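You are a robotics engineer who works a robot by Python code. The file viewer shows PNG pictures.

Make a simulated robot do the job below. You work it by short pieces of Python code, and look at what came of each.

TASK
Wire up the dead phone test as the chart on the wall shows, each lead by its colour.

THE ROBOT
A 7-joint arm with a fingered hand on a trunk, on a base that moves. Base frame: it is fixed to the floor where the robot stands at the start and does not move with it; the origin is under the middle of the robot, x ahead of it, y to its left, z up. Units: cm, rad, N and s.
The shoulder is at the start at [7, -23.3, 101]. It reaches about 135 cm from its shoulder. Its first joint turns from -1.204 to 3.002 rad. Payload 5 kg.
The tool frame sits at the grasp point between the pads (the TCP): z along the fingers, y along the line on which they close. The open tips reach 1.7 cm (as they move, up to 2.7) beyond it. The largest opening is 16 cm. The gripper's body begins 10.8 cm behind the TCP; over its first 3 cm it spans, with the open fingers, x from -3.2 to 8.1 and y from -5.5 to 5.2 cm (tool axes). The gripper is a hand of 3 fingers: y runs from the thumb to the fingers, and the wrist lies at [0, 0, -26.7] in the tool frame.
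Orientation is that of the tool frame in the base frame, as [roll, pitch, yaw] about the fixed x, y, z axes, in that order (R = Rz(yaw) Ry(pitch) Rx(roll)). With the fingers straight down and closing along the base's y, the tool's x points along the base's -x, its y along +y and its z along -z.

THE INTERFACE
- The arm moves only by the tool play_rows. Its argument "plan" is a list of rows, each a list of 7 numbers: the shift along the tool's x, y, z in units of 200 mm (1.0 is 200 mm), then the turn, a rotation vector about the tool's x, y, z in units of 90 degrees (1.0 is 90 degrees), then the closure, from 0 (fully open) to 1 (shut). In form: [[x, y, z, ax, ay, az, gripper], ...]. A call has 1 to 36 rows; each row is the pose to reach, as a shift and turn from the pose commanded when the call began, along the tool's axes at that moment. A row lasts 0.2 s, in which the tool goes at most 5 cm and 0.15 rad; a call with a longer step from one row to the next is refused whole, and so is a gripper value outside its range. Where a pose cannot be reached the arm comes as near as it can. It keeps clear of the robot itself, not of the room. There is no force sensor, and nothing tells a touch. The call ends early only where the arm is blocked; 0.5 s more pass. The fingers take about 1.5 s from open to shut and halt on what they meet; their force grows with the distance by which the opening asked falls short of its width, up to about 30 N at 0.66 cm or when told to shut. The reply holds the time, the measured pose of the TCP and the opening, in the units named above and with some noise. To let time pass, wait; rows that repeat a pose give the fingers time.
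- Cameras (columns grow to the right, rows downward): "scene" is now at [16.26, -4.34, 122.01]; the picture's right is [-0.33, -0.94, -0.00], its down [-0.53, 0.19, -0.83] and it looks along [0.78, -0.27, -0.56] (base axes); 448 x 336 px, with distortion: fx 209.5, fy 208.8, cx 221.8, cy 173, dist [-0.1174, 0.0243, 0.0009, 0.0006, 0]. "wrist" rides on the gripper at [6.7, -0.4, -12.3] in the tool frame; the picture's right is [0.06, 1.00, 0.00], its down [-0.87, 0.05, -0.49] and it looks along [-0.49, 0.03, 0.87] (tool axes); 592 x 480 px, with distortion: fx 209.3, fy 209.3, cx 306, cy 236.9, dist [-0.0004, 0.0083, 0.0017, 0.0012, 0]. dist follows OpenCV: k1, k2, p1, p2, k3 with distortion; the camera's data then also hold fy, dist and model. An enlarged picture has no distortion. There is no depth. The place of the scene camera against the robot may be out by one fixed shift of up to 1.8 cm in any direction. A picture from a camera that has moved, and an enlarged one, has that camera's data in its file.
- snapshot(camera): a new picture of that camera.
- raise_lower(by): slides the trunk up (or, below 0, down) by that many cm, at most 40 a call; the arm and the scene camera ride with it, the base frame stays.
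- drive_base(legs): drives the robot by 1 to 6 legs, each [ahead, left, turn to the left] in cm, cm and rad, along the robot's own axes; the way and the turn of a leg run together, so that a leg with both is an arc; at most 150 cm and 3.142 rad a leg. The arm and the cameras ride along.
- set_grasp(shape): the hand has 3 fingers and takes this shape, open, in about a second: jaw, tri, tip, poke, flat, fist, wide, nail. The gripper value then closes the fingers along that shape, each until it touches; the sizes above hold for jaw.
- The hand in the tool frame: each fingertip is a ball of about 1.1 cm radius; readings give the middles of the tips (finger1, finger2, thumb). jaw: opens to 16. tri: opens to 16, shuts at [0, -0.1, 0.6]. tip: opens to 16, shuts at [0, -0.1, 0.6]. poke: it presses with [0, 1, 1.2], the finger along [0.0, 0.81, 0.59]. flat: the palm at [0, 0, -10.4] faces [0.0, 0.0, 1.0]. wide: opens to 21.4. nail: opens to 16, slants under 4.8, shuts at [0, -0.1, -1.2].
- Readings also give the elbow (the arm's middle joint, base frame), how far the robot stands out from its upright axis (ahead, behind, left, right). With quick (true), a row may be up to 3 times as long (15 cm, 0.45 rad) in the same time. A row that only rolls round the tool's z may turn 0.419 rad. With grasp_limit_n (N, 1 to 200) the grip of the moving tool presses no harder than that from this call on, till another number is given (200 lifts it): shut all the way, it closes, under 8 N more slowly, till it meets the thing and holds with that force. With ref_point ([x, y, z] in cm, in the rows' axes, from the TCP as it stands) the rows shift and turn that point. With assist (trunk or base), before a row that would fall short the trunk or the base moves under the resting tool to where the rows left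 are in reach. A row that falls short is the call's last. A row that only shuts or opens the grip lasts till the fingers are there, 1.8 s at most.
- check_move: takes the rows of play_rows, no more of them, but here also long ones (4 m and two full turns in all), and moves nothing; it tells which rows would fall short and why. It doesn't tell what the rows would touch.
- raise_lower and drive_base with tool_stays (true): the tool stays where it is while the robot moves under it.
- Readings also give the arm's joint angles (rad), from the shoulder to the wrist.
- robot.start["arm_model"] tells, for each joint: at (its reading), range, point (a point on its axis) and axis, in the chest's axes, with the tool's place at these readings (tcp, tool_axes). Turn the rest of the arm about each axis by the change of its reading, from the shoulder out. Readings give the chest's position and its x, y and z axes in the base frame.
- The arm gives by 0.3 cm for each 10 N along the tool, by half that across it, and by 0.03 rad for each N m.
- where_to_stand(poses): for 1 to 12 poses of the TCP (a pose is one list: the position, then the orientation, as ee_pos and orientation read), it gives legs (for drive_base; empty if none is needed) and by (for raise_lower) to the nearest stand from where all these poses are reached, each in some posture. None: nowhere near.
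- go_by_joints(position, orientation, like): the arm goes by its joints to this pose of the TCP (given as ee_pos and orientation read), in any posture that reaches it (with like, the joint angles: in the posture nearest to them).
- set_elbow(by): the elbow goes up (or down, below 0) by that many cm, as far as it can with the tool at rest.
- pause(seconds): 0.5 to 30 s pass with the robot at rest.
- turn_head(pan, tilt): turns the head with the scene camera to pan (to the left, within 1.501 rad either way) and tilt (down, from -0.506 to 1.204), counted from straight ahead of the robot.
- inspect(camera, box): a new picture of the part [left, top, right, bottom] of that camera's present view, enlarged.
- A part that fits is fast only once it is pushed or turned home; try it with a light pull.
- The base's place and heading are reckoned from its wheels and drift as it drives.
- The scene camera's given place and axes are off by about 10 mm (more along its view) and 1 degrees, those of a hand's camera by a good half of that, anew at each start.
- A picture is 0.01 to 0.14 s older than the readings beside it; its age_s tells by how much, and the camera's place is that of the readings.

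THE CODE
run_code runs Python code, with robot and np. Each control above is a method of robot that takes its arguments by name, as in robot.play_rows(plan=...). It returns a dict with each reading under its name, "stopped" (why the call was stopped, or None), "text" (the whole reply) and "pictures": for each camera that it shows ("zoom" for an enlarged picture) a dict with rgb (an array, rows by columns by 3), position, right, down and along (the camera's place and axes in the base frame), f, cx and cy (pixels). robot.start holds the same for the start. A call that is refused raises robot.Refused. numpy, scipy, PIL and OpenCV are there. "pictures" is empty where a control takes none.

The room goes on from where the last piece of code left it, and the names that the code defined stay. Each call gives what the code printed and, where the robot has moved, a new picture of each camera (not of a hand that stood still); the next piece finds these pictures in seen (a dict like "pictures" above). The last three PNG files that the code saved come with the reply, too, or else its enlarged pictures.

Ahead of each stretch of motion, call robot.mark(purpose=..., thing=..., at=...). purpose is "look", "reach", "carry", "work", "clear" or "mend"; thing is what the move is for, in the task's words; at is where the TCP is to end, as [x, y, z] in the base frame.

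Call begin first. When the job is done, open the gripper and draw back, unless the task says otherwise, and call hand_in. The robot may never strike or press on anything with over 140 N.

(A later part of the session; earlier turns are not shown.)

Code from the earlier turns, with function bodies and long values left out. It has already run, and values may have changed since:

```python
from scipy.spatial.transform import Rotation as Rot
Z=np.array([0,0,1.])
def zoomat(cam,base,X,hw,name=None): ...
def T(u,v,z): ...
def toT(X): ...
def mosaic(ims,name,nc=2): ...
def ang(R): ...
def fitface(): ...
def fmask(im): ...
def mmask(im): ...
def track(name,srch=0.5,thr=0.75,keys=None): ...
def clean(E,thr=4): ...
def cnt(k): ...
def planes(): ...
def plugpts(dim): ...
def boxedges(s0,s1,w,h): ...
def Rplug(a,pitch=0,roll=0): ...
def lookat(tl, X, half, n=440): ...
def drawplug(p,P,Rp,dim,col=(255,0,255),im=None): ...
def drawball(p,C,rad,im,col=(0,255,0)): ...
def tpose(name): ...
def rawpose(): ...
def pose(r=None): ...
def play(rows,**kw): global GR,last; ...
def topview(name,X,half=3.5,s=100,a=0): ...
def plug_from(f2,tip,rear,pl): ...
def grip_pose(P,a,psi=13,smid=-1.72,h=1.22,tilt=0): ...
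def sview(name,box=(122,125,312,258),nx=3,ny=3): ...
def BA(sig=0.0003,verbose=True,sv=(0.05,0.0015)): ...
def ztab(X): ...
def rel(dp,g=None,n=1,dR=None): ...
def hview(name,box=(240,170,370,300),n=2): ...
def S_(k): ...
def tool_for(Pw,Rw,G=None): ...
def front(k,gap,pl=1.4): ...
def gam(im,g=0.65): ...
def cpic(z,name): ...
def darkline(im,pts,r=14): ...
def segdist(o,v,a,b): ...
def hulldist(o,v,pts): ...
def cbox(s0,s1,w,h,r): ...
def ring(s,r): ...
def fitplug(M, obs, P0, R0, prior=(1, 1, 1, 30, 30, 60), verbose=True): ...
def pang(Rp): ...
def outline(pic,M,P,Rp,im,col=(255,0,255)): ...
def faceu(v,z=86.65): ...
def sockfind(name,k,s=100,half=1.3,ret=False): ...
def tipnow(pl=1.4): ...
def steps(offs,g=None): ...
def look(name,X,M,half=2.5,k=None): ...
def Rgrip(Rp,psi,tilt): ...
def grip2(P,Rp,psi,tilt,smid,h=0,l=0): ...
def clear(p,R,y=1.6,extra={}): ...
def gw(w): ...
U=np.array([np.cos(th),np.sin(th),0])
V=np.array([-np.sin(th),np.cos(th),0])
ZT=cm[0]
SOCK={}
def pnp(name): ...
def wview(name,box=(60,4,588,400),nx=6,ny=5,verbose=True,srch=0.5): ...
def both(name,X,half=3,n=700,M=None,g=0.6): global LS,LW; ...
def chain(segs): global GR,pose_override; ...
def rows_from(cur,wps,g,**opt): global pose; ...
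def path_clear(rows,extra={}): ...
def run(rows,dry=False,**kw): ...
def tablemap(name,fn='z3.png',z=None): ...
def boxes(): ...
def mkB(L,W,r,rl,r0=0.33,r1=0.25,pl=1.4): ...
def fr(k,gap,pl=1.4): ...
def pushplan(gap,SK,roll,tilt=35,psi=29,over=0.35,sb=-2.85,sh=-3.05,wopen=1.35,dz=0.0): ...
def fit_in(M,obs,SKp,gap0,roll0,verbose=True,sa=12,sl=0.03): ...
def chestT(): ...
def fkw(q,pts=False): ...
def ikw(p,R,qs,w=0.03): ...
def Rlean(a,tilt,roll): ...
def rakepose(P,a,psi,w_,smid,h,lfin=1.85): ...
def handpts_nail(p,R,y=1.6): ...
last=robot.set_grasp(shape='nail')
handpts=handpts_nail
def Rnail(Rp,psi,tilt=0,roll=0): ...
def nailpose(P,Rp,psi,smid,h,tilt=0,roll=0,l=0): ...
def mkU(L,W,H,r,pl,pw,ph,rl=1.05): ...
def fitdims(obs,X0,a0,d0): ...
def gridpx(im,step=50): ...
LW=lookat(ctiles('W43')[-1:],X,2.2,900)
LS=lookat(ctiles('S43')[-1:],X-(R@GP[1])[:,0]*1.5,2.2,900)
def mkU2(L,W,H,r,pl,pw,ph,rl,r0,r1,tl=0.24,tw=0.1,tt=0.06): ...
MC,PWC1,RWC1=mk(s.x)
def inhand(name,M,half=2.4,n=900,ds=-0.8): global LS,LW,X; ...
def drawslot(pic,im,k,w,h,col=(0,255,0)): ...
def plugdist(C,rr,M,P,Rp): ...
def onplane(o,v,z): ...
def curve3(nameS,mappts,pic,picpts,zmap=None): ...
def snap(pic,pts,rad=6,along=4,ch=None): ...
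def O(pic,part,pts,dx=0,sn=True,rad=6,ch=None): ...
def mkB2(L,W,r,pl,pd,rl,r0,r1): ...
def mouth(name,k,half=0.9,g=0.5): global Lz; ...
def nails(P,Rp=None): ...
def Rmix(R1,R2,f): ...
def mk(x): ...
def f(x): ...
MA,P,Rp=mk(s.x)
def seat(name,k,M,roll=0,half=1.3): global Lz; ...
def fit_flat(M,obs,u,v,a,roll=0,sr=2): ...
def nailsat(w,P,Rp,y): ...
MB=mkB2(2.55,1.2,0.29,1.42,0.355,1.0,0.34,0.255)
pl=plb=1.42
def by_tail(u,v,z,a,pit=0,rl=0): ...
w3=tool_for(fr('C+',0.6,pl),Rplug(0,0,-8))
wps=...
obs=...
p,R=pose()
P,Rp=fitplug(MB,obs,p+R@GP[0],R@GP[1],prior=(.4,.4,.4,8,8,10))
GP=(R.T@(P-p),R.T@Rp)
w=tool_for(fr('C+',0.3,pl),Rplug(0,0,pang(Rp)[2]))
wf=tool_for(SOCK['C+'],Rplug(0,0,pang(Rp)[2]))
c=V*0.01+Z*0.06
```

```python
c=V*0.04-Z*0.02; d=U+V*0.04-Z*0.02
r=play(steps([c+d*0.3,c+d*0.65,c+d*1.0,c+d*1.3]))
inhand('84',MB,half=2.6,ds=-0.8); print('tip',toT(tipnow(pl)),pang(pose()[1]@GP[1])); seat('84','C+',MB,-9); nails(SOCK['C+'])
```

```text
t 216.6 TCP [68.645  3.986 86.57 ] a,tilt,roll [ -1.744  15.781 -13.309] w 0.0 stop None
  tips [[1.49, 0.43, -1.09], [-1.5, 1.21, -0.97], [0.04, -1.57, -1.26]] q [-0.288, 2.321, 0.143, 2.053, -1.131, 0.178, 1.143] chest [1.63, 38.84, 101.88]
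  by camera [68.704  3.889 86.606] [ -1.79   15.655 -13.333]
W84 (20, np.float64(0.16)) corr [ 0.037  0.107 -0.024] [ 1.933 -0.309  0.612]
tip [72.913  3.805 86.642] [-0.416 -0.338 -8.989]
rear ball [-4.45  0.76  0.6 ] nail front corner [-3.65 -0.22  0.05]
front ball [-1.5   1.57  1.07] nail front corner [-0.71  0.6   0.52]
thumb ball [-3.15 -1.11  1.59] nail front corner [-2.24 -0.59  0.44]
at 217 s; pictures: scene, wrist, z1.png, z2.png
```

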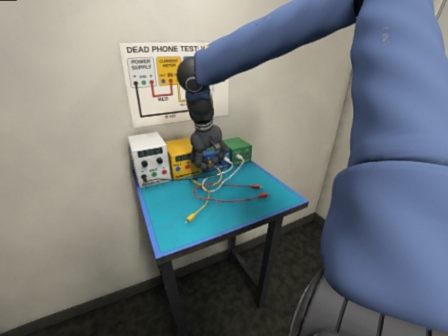

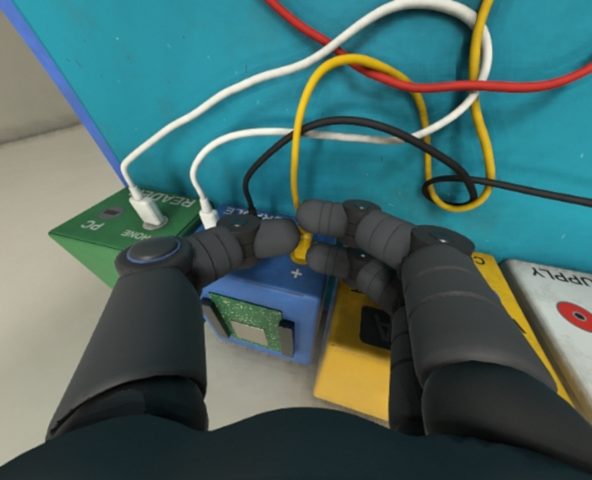

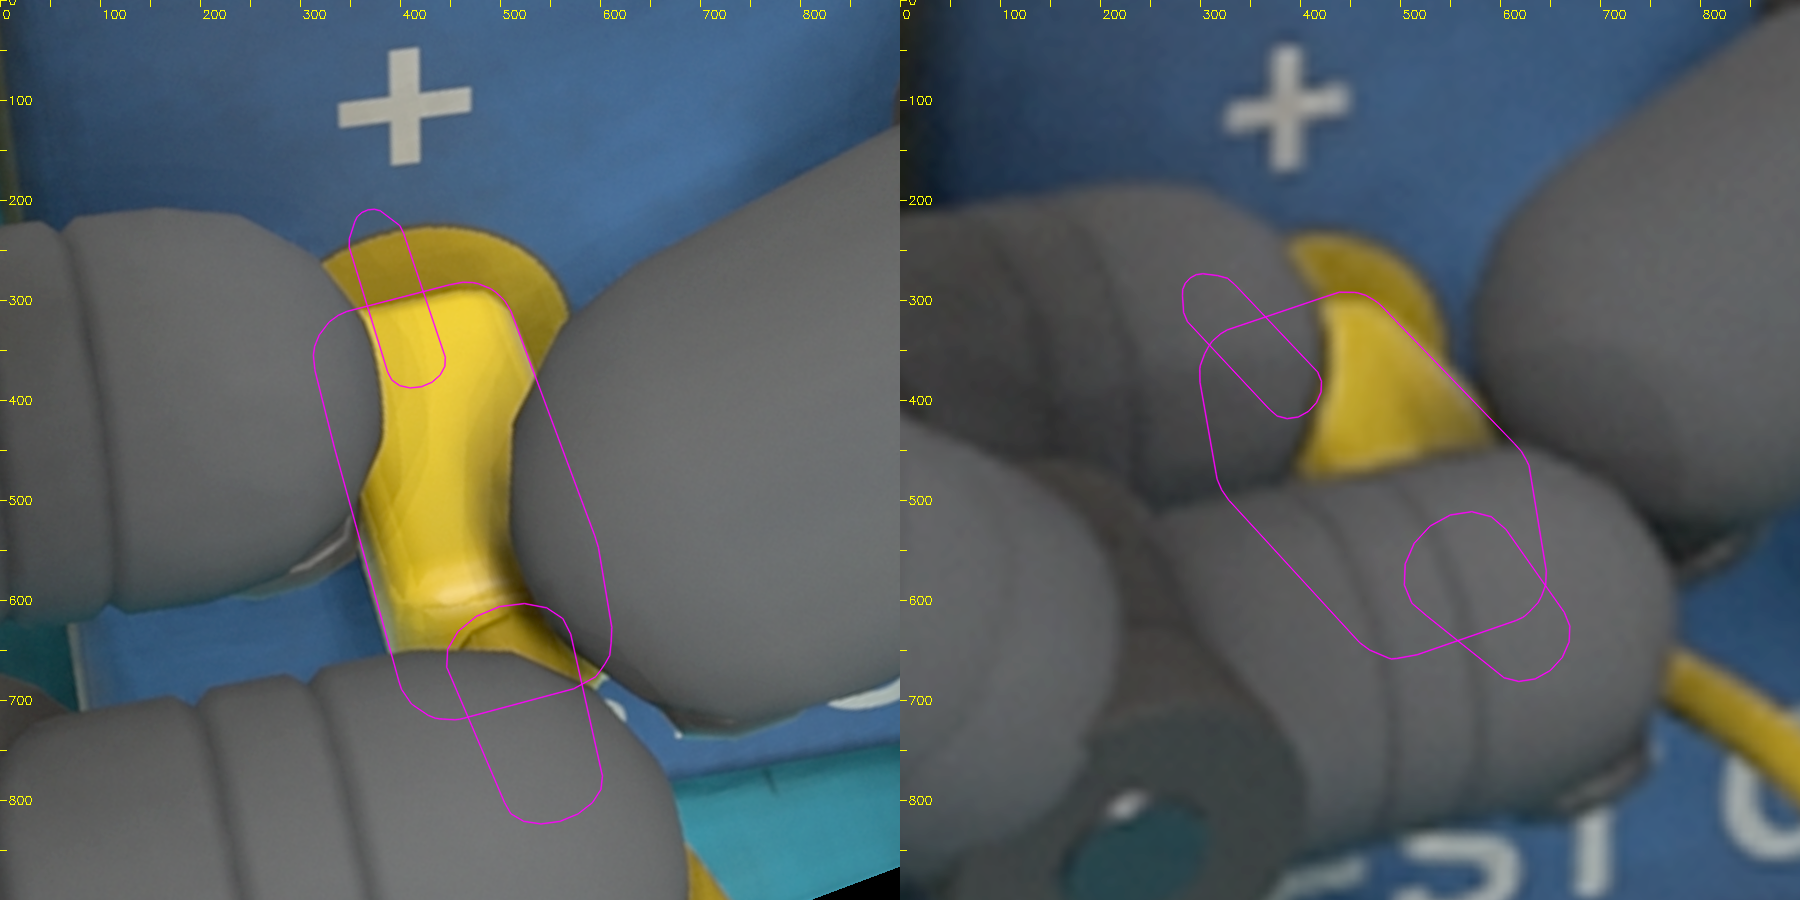

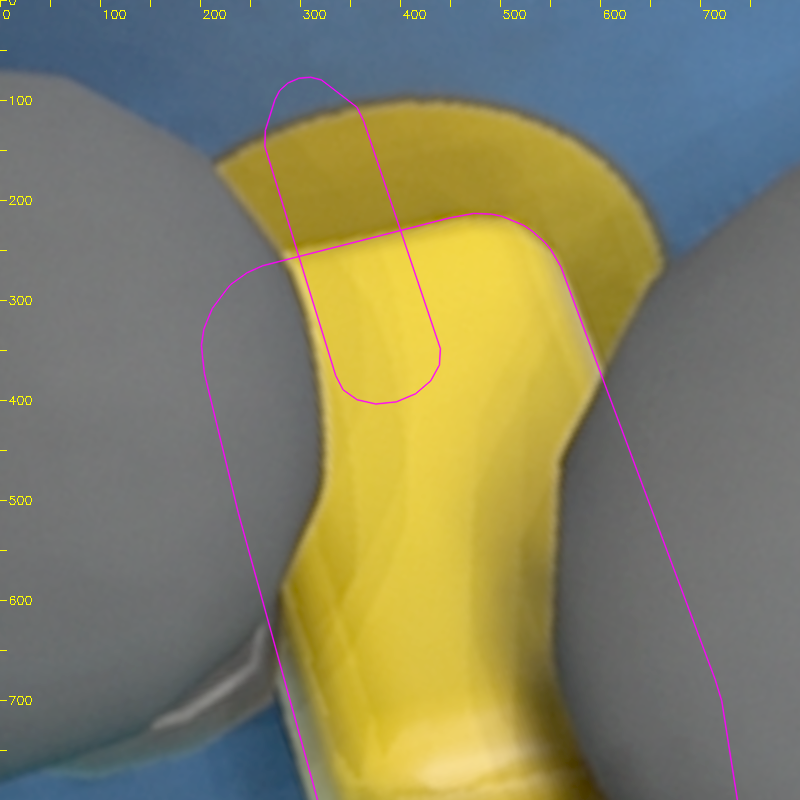

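```python
r=play(steps([-U*0.22,-U*0.43-V*0.06]))
inhand('85',MB,half=2.6,ds=-0.8); print('tip',toT(tipnow(pl))); seat('85','C+',MB,-9); tablemap('S85')
GPY=GP
def withtilt(G,dt):
    # same grip with the hand pitched back by dt about the nails
    Rg=G[1]; c=G[0]+Rg@np.array([-2.2,0,0]); Rn=Rg@Rot.from_euler('y',np.radians(dt)).as_matrix(); return (c-Rn@np.array([-2.2,0,0]),Rn)
for dt in (0,5):
  for rl in (-25,-15,-5,5,15,25,35):
    wf=tool_for(SOCK['PS+'],Rplug(0,0,rl),withtilt(GPY,dt)); q=ikw(*wf,last['joint angles'])
    print(dt,rl,ang(wf[1]).round(0),{k:v for k,v in clear(*wf,1.4).items() if k!='mat'},round(plugdist(*handpts(*wf,1.45),MB,SOCK['PS-'],Rplug(0,0,40)),2),np.round(q[0] if isinstance(q,tuple) else q,2))
S=robot.snapshot(camera='scene')['pictures']['scene']
XR1=T(47.5,-6.0,ZT+0.6); XR2=T(52.8,-6.3,ZT+0.6)
LR1=lookat([cpic(zoomat('scene',S,XR1,25),'S85')],XR1,3,700); LR2=lookat([cpic(zoomat('scene',S,XR2,25),'S85')],XR2,3,700)
mosaic([gridpx(gam(l['rgb'],0.8)) for l in (LR1,LR2)],'z1.png')
```

```text
t 217.2 TCP [68.632  3.991 86.56 ] a,tilt,roll [ -1.785  15.96  -13.298] w 0.0 stop None
  tips [[1.49, 0.43, -1.09], [-1.5, 1.21, -0.97], [0.05, -1.54, -1.02]] q [-0.283, 2.318, 0.141, 2.058, -1.131, 0.175, 1.145] chest [1.73, 38.81, 101.87]
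  by camera [68.677  3.961 86.74 ] [ -1.816  15.938 -13.268]
W85 (20, np.float64(0.19)) corr [0.011 0.026 0.096] [ 3.141 -0.182  0.304]
tip [72.902  3.819 86.648]
0 -25 [ -2.  18. -29.] {'PS': 0.39, 'meter': 2.1, 'knob0': 0.77, 'knob1': 1.63} -1.0 [-0.71  2.57  0.63  1.99 -1.47  0.17  1.39]
0 -15 [ -2.  17. -19.] {'PS': 0.39, 'meter': 2.06, 'knob0': 0.18, 'knob1': 1.9} 0.11 [-0.61  2.5   0.55  2.02 -1.3   0.21  1.4 ]
0 -5 [-1. 16. -9.] {'PS': 0.39, 'meter': 2.05, 'knob0': -0.29, 'knob1': 1.55} 1.18 [-0.55  2.39  0.53  2.04 -1.19  0.22  1.38]
0 5 [-1. 15.  1.] {'PS': 0.39, 'meter': 2.05, 'knob0': -0.52, 'knob1': 1.08} 2.01 [-0.48  2.28  0.49  2.06 -1.09  0.23  1.37]
0 15 [-1. 15. 11.] {'PS': 0.39, 'meter': 2.04, 'knob0': -0.38, 'knob1': 0.51} 2.77 [-0.41  2.17  0.43  2.07 -0.98  0.25  1.35]
0 25 [-2. 16. 21.] {'PS': 0.39, 'meter': 2.04, 'knob0': 0.26, 'knob1': -0.15} 3.42 [-0.34  2.06  0.36  2.07 -0.88  0.27  1.33]
0 35 [-2. 16. 31.] {'PS': 0.39, 'meter': 2.04, 'knob0': 1.33, 'knob1': -0.8} 4.1 [-0.25  1.95  0.27  2.07 -0.78  0.31  1.3 ]
5 -25 [ -2.  24. -29.] {'PS': 0.55, 'meter': 2.26, 'knob0': 1.27, 'knob1': 1.79} -0.96 [-0.69  2.57  0.61  2.05 -1.44  0.09  1.45]
5 -15 [ -2.  22. -19.] {'PS': 0.55, 'meter': 2.23, 'knob0': 0.66, 'knob1': 1.87} 0.12 [-0.6   2.49  0.56  2.08 -1.29  0.11  1.45]
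5 -5 [-2. 21. -9.] {'PS': 0.55, 'meter': 2.21, 'knob0': 0.07, 'knob1': 1.52} 1.19 [-0.54  2.38  0.53  2.1  -1.18  0.11  1.43]
5 5 [-2. 20.  1.] {'PS': 0.55, 'meter': 2.2, 'knob0': -0.22, 'knob1': 1.05} 2.03 [-0.47  2.26  0.49  2.11 -1.08  0.12  1.41]
5 15 [-2. 20. 11.] {'PS': 0.55, 'meter': 2.19, 'knob0': -0.1, 'knob1': 0.49} 2.71 [-0.39  2.15  0.43  2.12 -0.97  0.14  1.39]
5 25 [-2. 21. 21.] {'PS': 0.55, 'meter': 2.19, 'knob0': 0.49, 'knob1': -0.14} 3.3 [-0.31  2.04  0.35  2.13 -0.87  0.16  1.36]
5 35 [-2. 22. 31.] {'PS': 0.55, 'meter': 2.19, 'knob0': 1.43, 'knob1': -0.71} 3.95 [-0.2   1.92  0.25  2.12 -0.78  0.19  1.33]
at 217 s; pictures: scene, wrist, z2.png, z3.png, z1.png
```

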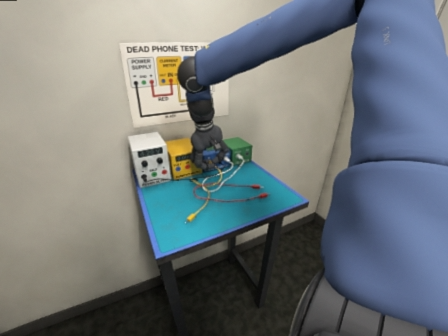

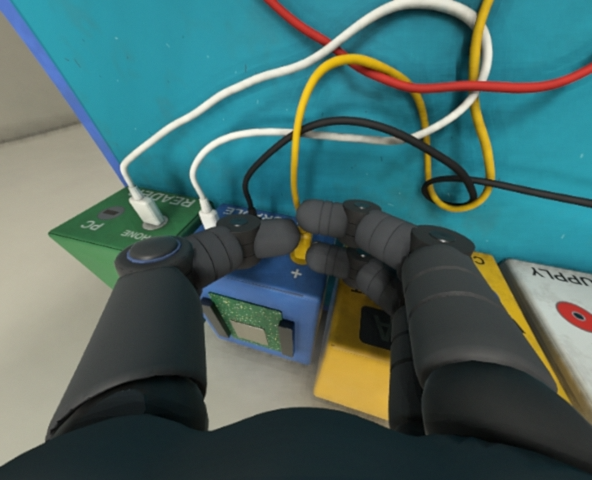

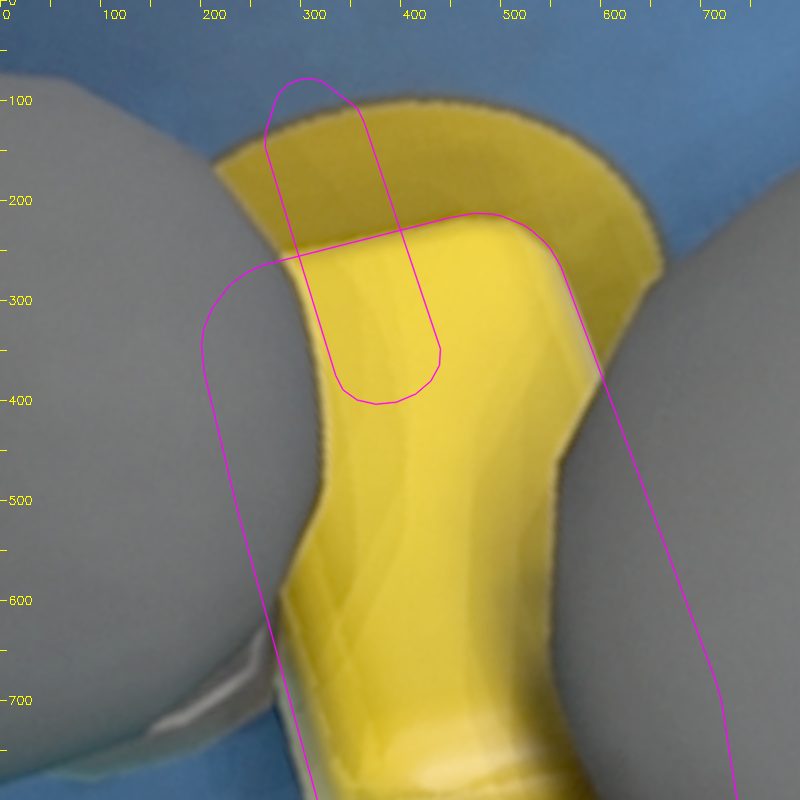

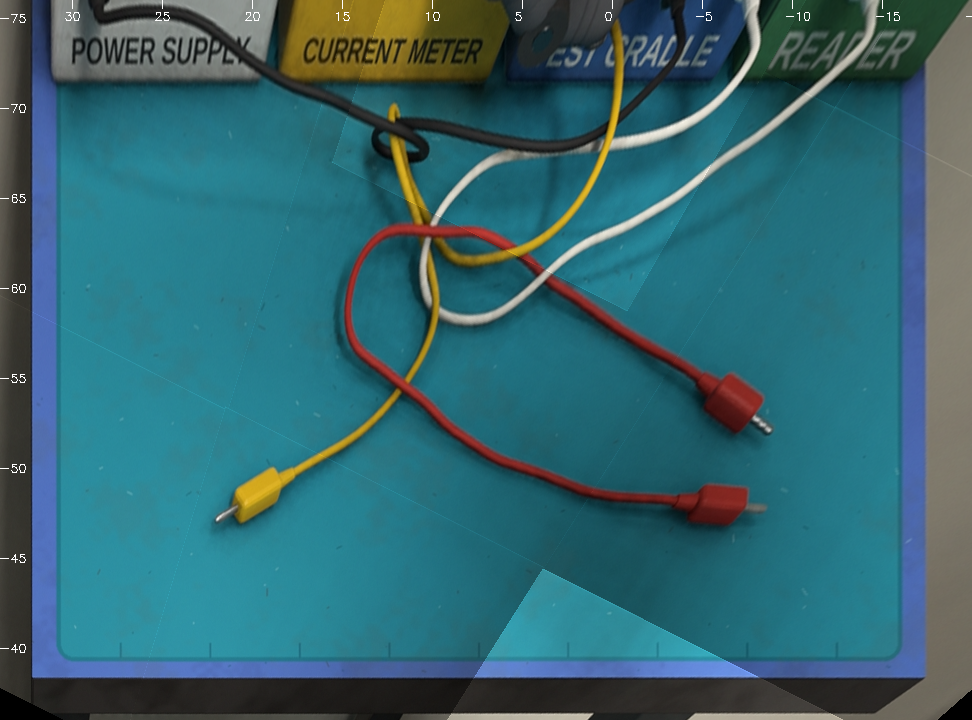

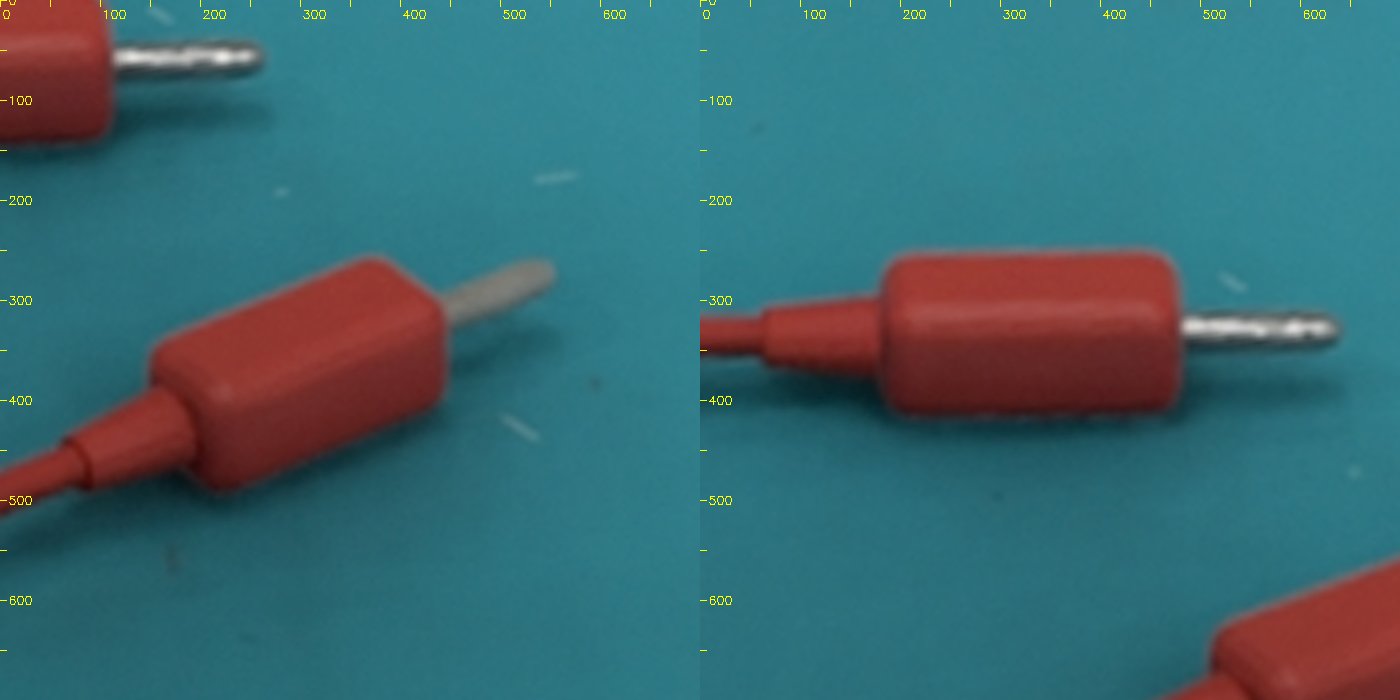

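```python
obs=[O(LR1,'body',[(200,322),(280,291),(350,261),(385,260),(420,287),(446,350),(438,400),(370,430),(290,464),(225,491),(195,475),(150,370)],rad=7),O(LR1,'pin',[(490,276),(495,309),(555,272)],sn=False),O(LR1,'rel',[(110,415),(130,475)],rad=7)]
PR1,RR1=fit_flat(MB,obs,47.3,-7.2,-92)
obs=[O(LR2,'body',[(940,252),(1030,250),(1120,249),(1165,260),(1181,300),(1181,380),(1130,414),(1030,415),(930,415),(888,402),(886,265)],700,rad=7),O(LR2,'pin',[(1250,309),(1250,347),(1340,329)],700,sn=False),O(LR2,'rel',[(820,302),(820,370)],700,rad=7)]
PR2,RR2=fit_flat(MB,obs,52.2,-7.5,-120)
mosaic([outline(LR1,MB,PR1,RR1,gam(LR1['rgb'],0.8)),outline(LR2,MB,PR2,RR2,gam(LR2['rgb'],0.8))],'z1.png')
PR1=T(*toT(PR1)[:2],ZT+0.6); RR1=Rplug(pang(RR1)[0])
for psi,tl,rl,l,y in ((11,14,-4,-0.3,2.05),(11,14,-2,-0.45,2.05),(8,14,-2,-0.45,2.05),(14,14,-2,-0.45,2.05)):
    gp=nailpose(PR1,RR1,psi,-2.0,0.1,tilt=tl,roll=rl,l=l); nailsat(gp,PR1,RR1,y)
    print(clear(*gp,y),plugdist(*handpts(*gp,y),MB,PR2,RR2),toT(gp[0]),ang(gp[1]),np.round(ikw(*gp,[0,2.25,0,2.2,-1.2,0.45,2.5])[0],2))
```

```text
res [ 0.    0.01  0.01  0.01  0.03  0.05  0.02  0.    0.01  0.01  0.03  0.02 -0.04 -0.04 -0.01  0.02  0.  ]
front [47.418 -6.727 82.729] tip [47.251 -8.136 82.755] a,pitch,roll [-96.776   1.068  -0.074] sig [0.018 0.034 0.02 ] [0.858 0.795 1.858]
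res [ 0.03  0.01 -0.    0.01  0.04  0.02 -0.05  0.05  0.02  0.04  0.03 -0.03  0.01 -0.02  0.06  0.03]
front [52.389 -7.384 82.729] tip [51.588 -8.556 82.712] a,pitch,roll [-124.333   -0.697    1.541] sig [0.021 0.033 0.02 ] [1.722 1.084 2.271]
  rear ball [-4.77  1.4   0.27] nail corner [-3.82  0.68 -0.42]
  front ball [-1.93  2.02  0.99] nail corner [-0.98  1.3   0.3 ]
  thumb ball [-2.6  -2.36  1.23] nail corner [-1.89 -1.54  0.11]
{'mat': -0.13} 0.002117485262350227 [47.367 -4.017 82.453] [-86.035  13.09   -6.576] [-0.02  2.31 -0.2   2.29 -1.18  0.4   2.55]
  rear ball [-4.77  1.24  0.33] nail corner [-3.82  0.54 -0.39]
  front ball [-1.93  1.84  1.07] nail corner [-0.98  1.14  0.35]
  thumb ball [-2.6  -2.55  1.16] nail corner [-1.89 -1.69  0.07]
{'mat': -0.07} 0.2406750347488893 [47.231 -4.001 82.451] [-86.071  13.423  -4.611] [ 0.01  2.3  -0.21  2.31 -1.18  0.36  2.57]
  rear ball [-4.68  1.38  0.35] nail corner [-3.77  0.64 -0.38]
  front ball [-1.81  1.82  1.1 ] nail corner [-0.9   1.09  0.37]
  thumb ball [-2.71 -2.53  1.13] nail corner [-1.95 -1.69  0.05]
{'mat': -0.06} 0.18898991732918158 [47.27  -4.004 82.449] [-88.997  13.629  -3.911] [ 0.01  2.3  -0.21  2.31 -1.18  0.36  2.63]
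  rear ball [-4.85  1.1   0.31] nail corner [-3.87  0.44 -0.4 ]
  front ball [-2.04  1.85  1.04] nail corner [-1.06  1.2   0.33]
  thumb ball [-2.5  -2.56  1.18] nail corner [-1.83 -1.68  0.08]
{'mat': -0.09} 0.31052098141072126 [47.191 -3.999 82.453] [-83.14   13.182  -5.299] [ 0.01  2.31 -0.21  2.31 -1.18  0.36  2.52]
at 217 s; pictures: z1.png
```

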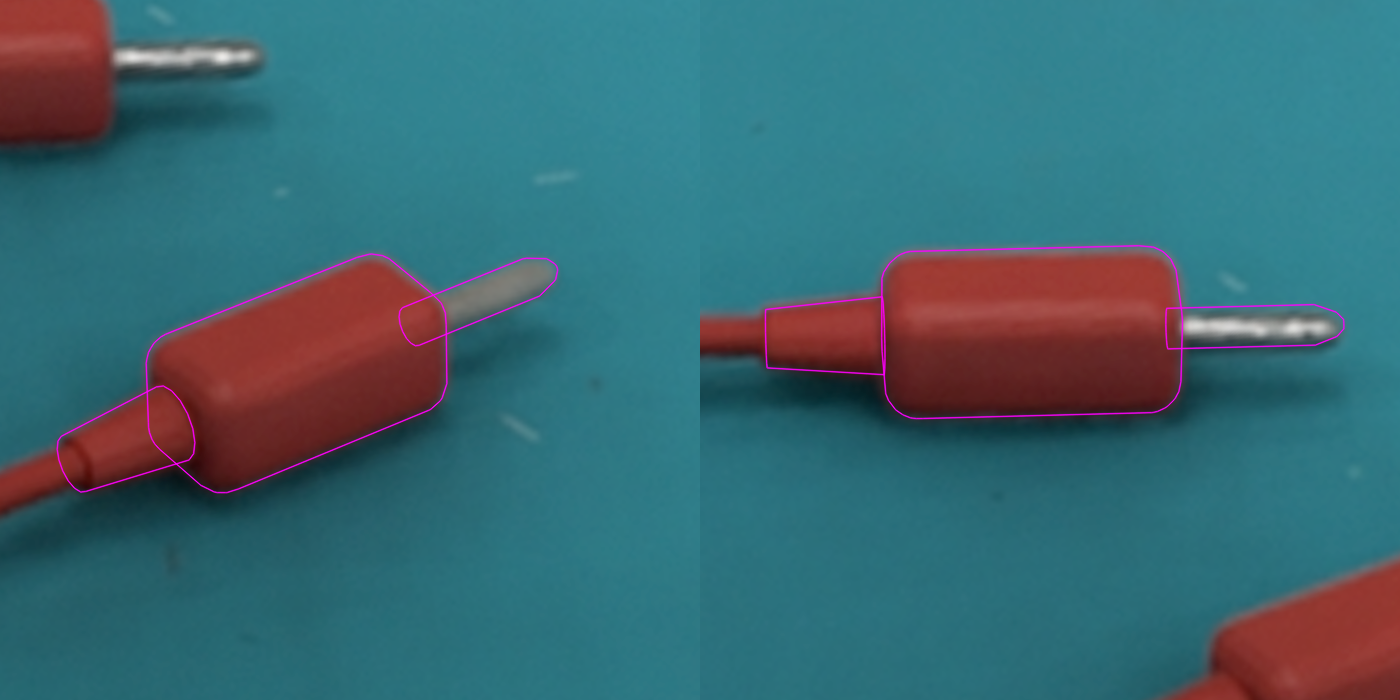

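```python
gp=nailpose(PR1,RR1,11,-2.0,0.1,tilt=13.5,roll=-3.5,l=-0.4); hv=(gp[0]+Z*1.7,gp[1])
p,R=pose()
robot.mark(purpose='clear',thing='yellow lead plug',at=[float(x) for x in p+Z*2.5-U*0.8])
r=play(steps([U*0.05],gw(1.6))+steps([-U*0.1+Z*0.9],gw(1.6)),grasp_limit_n=10)
p,R=pose()
robot.mark(purpose='reach',thing='red lead plug',at=[float(x) for x in hv[0]])
wps=[(p+Z*1.8-U*0.7,R),(T(59.5,0.5,91.0),Rmix(R,hv[1],0.4)),(hv[0]+Z*2.6+U*1.5+V*0.3,Rmix(R,hv[1],0.9)),hv]
r=run(chain([(wps,gw(2.0),dict(vmax=3.0,wmax=0.125))]))
both('86',PR1-RR1[:,0]*0.9,2.6,900); mosaic([gridpx(outline(l,MB,PR1,RR1,gam(l['rgb'],0.8))) for l in (LW,LS)],'z1.png')
def seats(name,lst,fn='z2.png',nc=4,n=440):
    S=robot.snapshot(camera='scene')['pictures']['scene']; ims=[]
    for k,M,rl in lst:
        l=lookat([cpic(zoomat('scene',S,SOCK[k]-U*1.3,22),'S'+name)],SOCK[k]-U*1.3,2.4,n); ims.append(outline(l,M,SOCK[k],Rplug(0,0,rl),gam(l['rgb'],0.7)))
    mosaic(ims,fn,nc)
seats('86',(('C+',MB,-9),('C-',MB,-23),('DATA',MC,0),('PHONE',MA,0)))
```

```text
t 218.7 TCP [68.589  4.071 87.46 ] a,tilt,roll [ -1.685  15.833 -13.25 ] w 1.56 stop None
  tips [[1.48, 1.81, -1.18], [-1.48, 1.89, -1.1], [0.07, -2.0, -1.32]] q [-0.269, 2.323, 0.143, 2.056, -1.138, 0.188, 1.138] chest [1.74, 38.82, 101.87]
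  by camera [68.616  4.019 87.546] [ -1.767  15.811 -13.11 ]
15 rows; every row is in reach {'meter': 0.85, 'cradle': 0.96, 'mat': 1.6}
t 222.2 TCP [47.13  -4.129 83.94 ] a,tilt,roll [-85.9    12.726  -5.624] w 1.86 stop None
  tips [[1.44, 1.95, -1.23], [-1.56, 1.98, -1.05], [-0.02, -2.15, -1.27]] q [0.035, 2.29, -0.176, 2.3, -1.236, 0.407, 2.55] chest [1.49, 38.73, 101.82]
  by camera [47.33  -4.184 84.169] [-85.837  12.662  -5.536]
W86 (6, np.float64(0.16)) corr [-0.047 -0.123  0.053] [ 2.668 -0.662  0.839]
at 222 s; pictures: scene, wrist, z1.png, z2.png
```

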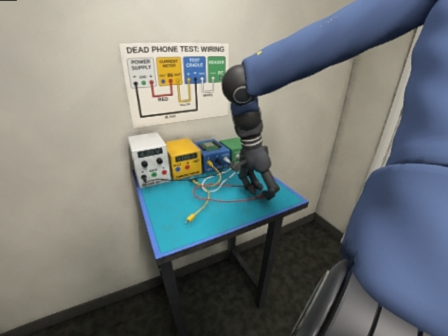

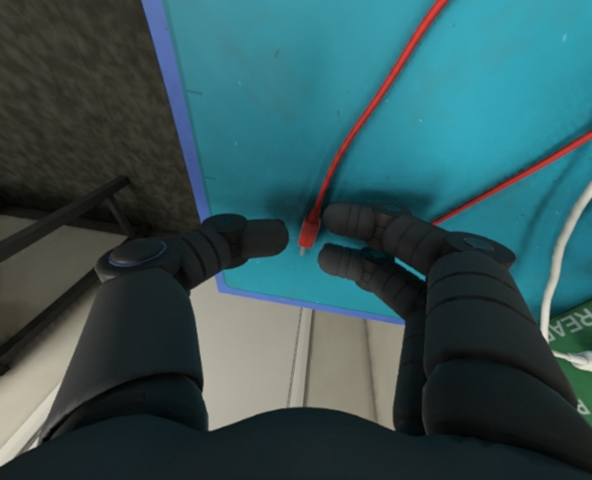

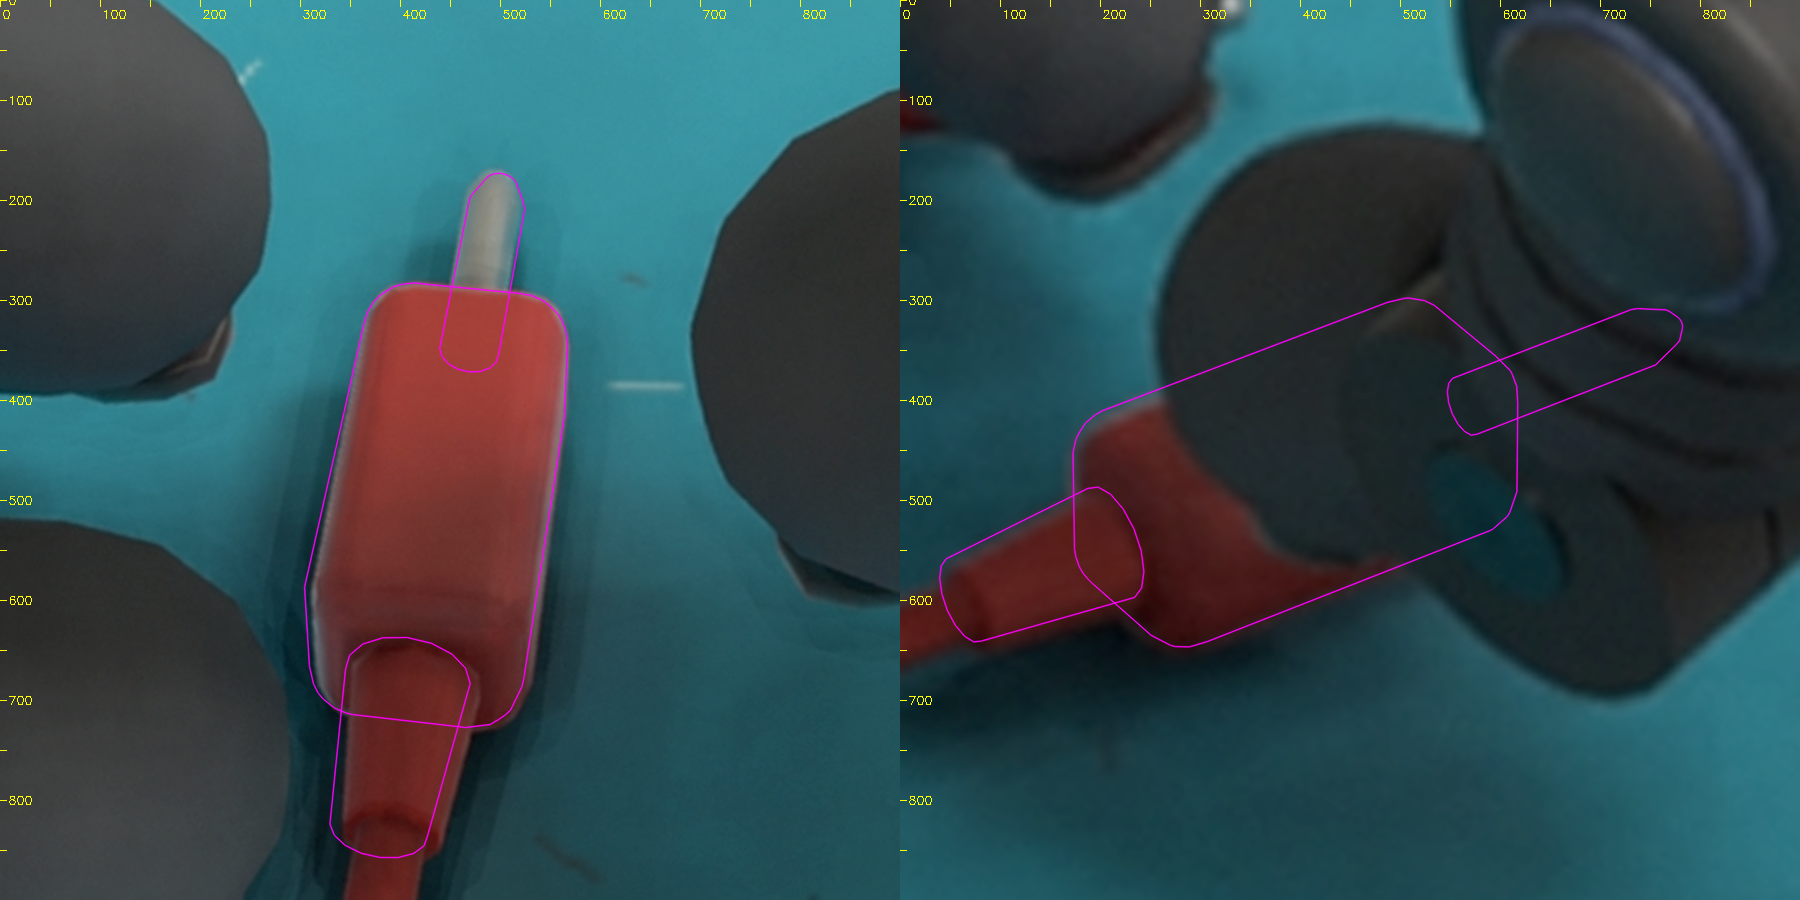

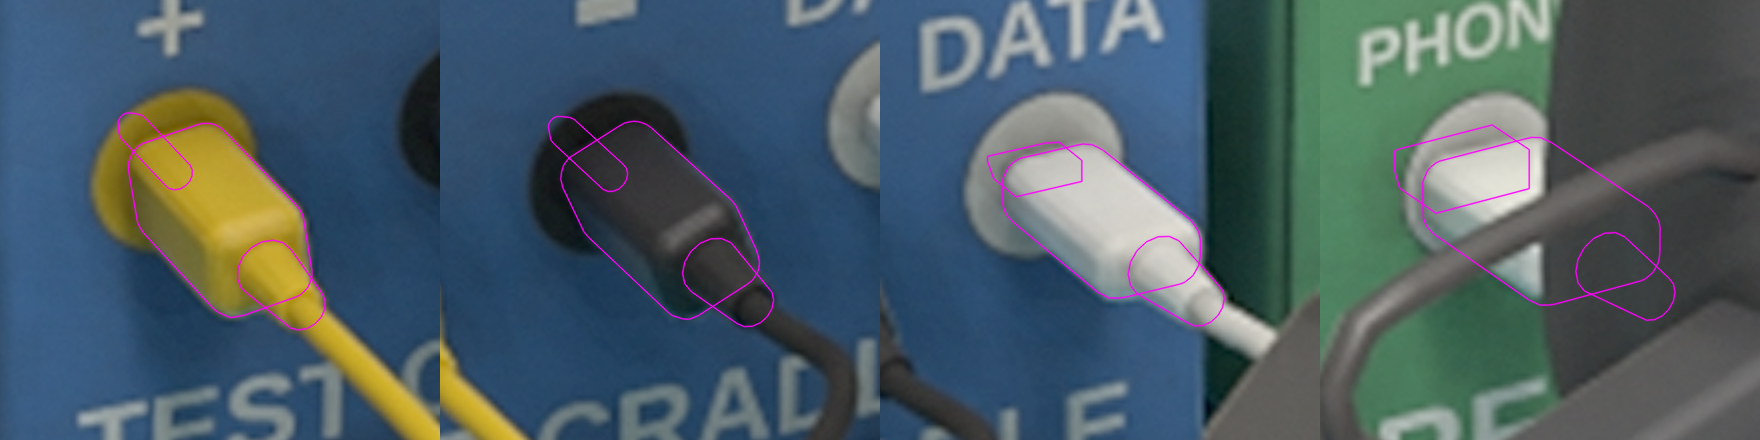

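```python
obs=[O(LW,'body',[(410,282),(525,293),(555,307),(566,370),(553,480),(540,580),(528,675),(505,723),(320,690),(309,590),(328,490),(347,395),(368,310)],ch=1),
 O(LW,'rel',[(346,740),(343,800),(466,750),(447,820)],ch=1),O(LW,'pin',[(495,169),(460,230),(517,240)],sn=False),O(LS,'body',[(1130,400),(1072,460),(1300,601),(1230,632)],900,rad=7,ch=1)]
P,Rp=fit_flat(MB,obs,*toT(PR1)[:2],pang(RR1)[0],sr=1)
PR1=T(*toT(P)[:2],ZT+0.6); RR1=Rplug(pang(Rp)[0])
gp=nailpose(PR1,RR1,11,-2.0,0.1,tilt=13.5,roll=-3.5,l=-0.35)
r=run(chain([([gp],None,dict(vmax=0.7))]))
both('87',PR1-RR1[:,0]*1.3,2.6,900); mosaic([gridpx(outline(l,MB,PR1,RR1,gam(l['rgb'],0.8))) for l in (LW,LS)],'z1.png'); nails(PR1,RR1)
```

```text
res [ 0.    0.   -0.   -0.    0.01  0.01  0.01  0.01  0.01  0.01  0.01  0.01 -0.01  0.02  0.02  0.03  0.02  0.01  0.    0.   -0.01 -0.02 -0.03  0.  ]
front [47.415 -6.727 82.731] tip [47.273 -8.14  82.744] a,pitch,roll [-95.726   0.528  -0.228] sig [0.009 0.016 0.015] [0.263 0.495 0.849]
5 rows; every row is in reach {'mat': -0.1}
t 223.3 TCP [47.296 -3.977 82.38 ] a,tilt,roll [-84.771  13.036  -6.064] w 1.88 stop None
  tips [[1.44, 1.95, -1.23], [-1.56, 1.98, -1.05], [-0.02, -2.15, -1.27]] q [0.005, 2.276, -0.173, 2.304, -1.229, 0.379, 2.546] chest [1.49, 38.73, 101.82]
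  by camera [47.226 -4.122 82.441] [-84.922  12.905  -5.95 ]
W87 (7, np.float64(0.18)) corr [ 0.06   0.034 -0.107] [-0.516  0.301 -1.082]
rear ball [-4.66  1.29  0.48] nail front corner [-3.71  0.58 -0.22]
front ball [-1.77  1.93  0.97] nail front corner [-0.82  1.22  0.27]
thumb ball [-2.51 -2.41  1.27] nail front corner [-1.8  -1.57  0.16]
at 223 s; pictures: scene, wrist, z1.png
```

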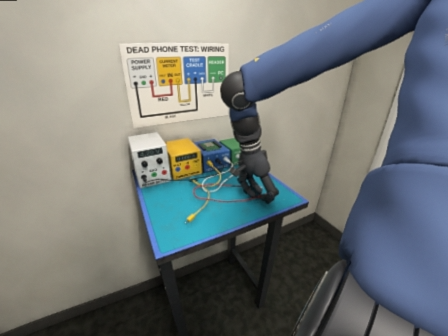

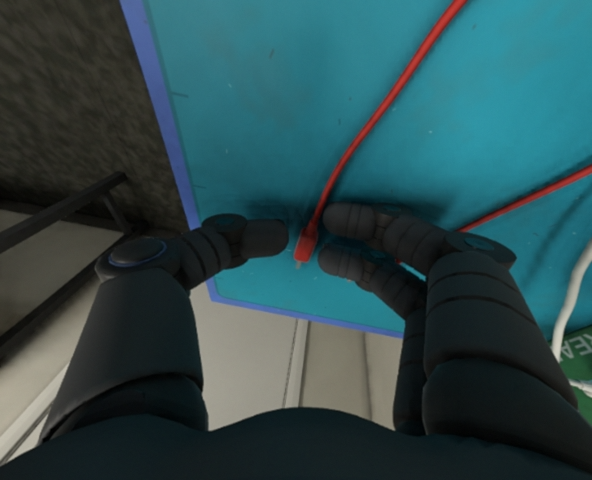

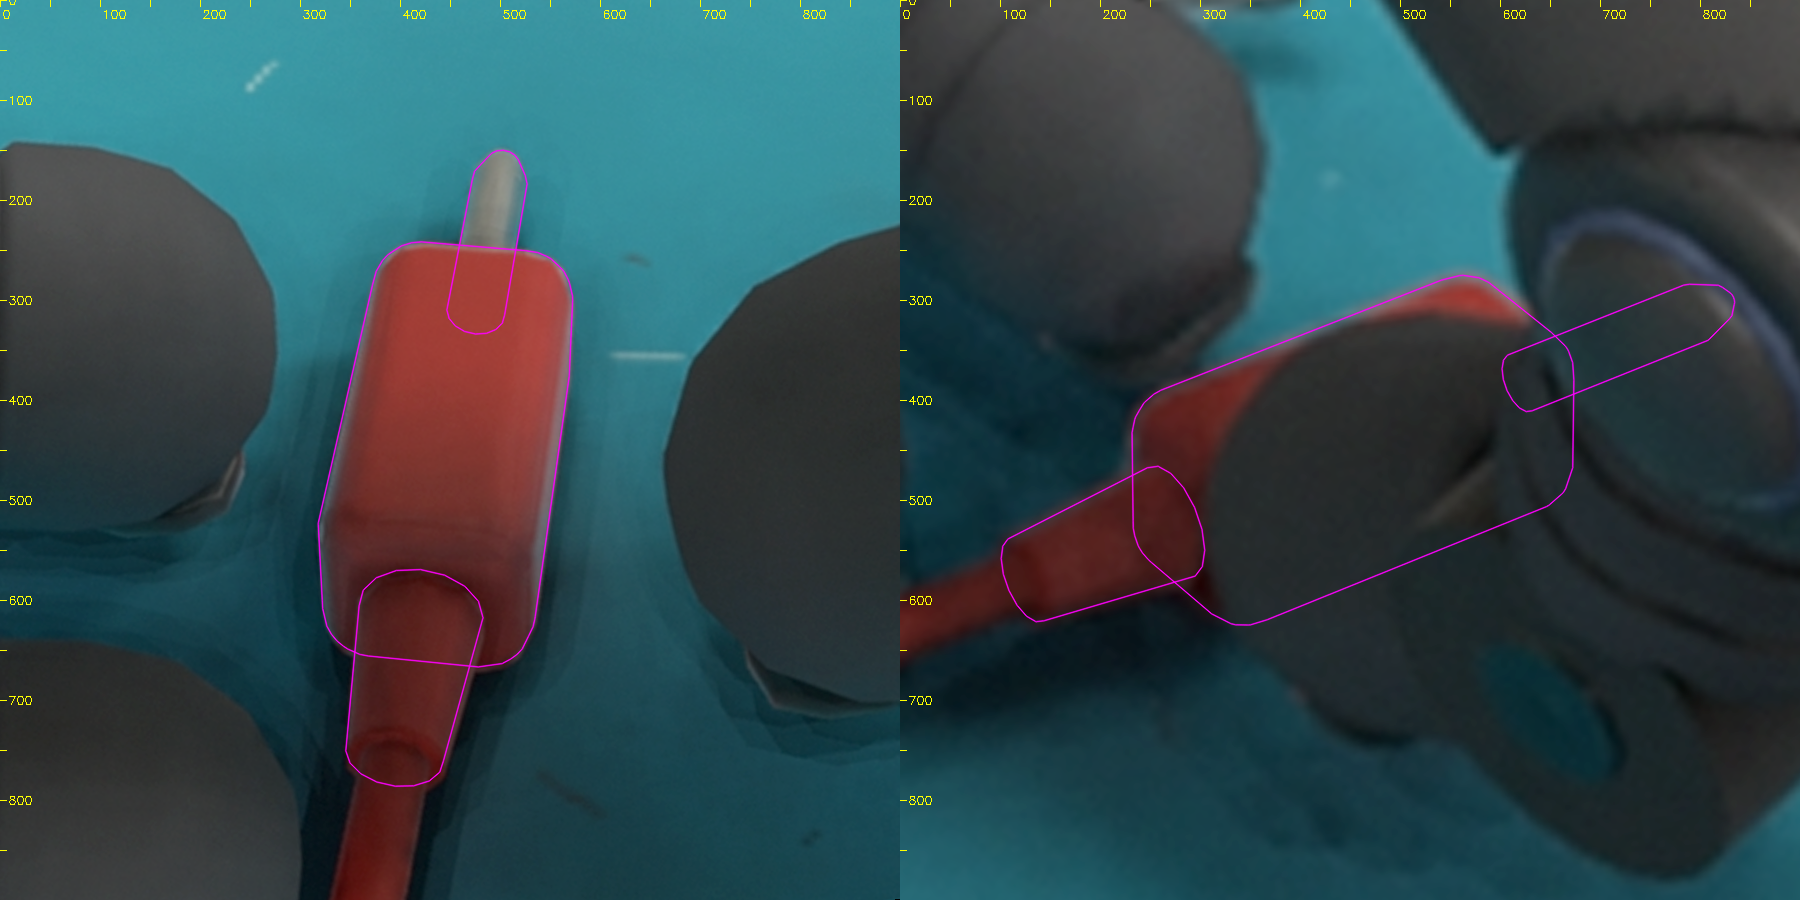

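```python
p,R=pose(); GP=GPY
r=play([[0,0,0,0,0,0,1.0]],grasp_limit_n=6)
robot.mark(purpose='carry',thing='red lead plug',at=[float(x) for x in p+Z*2.2])
r=play(steps([Z*0.2,Z*0.6,Z*1.3+V*0.1,Z*2.2+V*0.3]),grasp_limit_n=18)
inhand('88',MB,half=2.6,ds=-0.9)
```

```text
t 224.6 TCP [47.298 -3.901 82.54 ] a,tilt,roll [-84.771  13.036  -6.064] w 0.27 stop None
  tips [[1.46, 0.77, -1.09], [-1.43, 1.16, -1.15], [-0.03, -1.66, -1.38]] q [0.005, 2.276, -0.173, 2.306, -1.229, 0.379, 2.548] chest [1.49, 38.74, 101.81]
  by camera [47.173 -4.082 82.418] [-84.933  12.881  -5.972]
t 226.4 TCP [47.397 -3.582 84.46 ] a,tilt,roll [-84.771  13.036  -6.064] w 0.04 stop None
  tips [[1.47, 0.52, -1.21], [-1.53, 1.28, -1.16], [0.01, -1.53, -1.34]] q [0.024, 2.299, -0.155, 2.3, -1.243, 0.419, 2.538] chest [1.49, 38.73, 101.81]
  by camera [47.256 -3.828 84.634] [-84.835  12.983  -5.974]
W88 (7, np.float64(0.28)) corr [ 0.068 -0.071 -0.078] [ 2.045 -0.764 -0.025]
at 226 s; pictures: scene, wrist, z1.png
```

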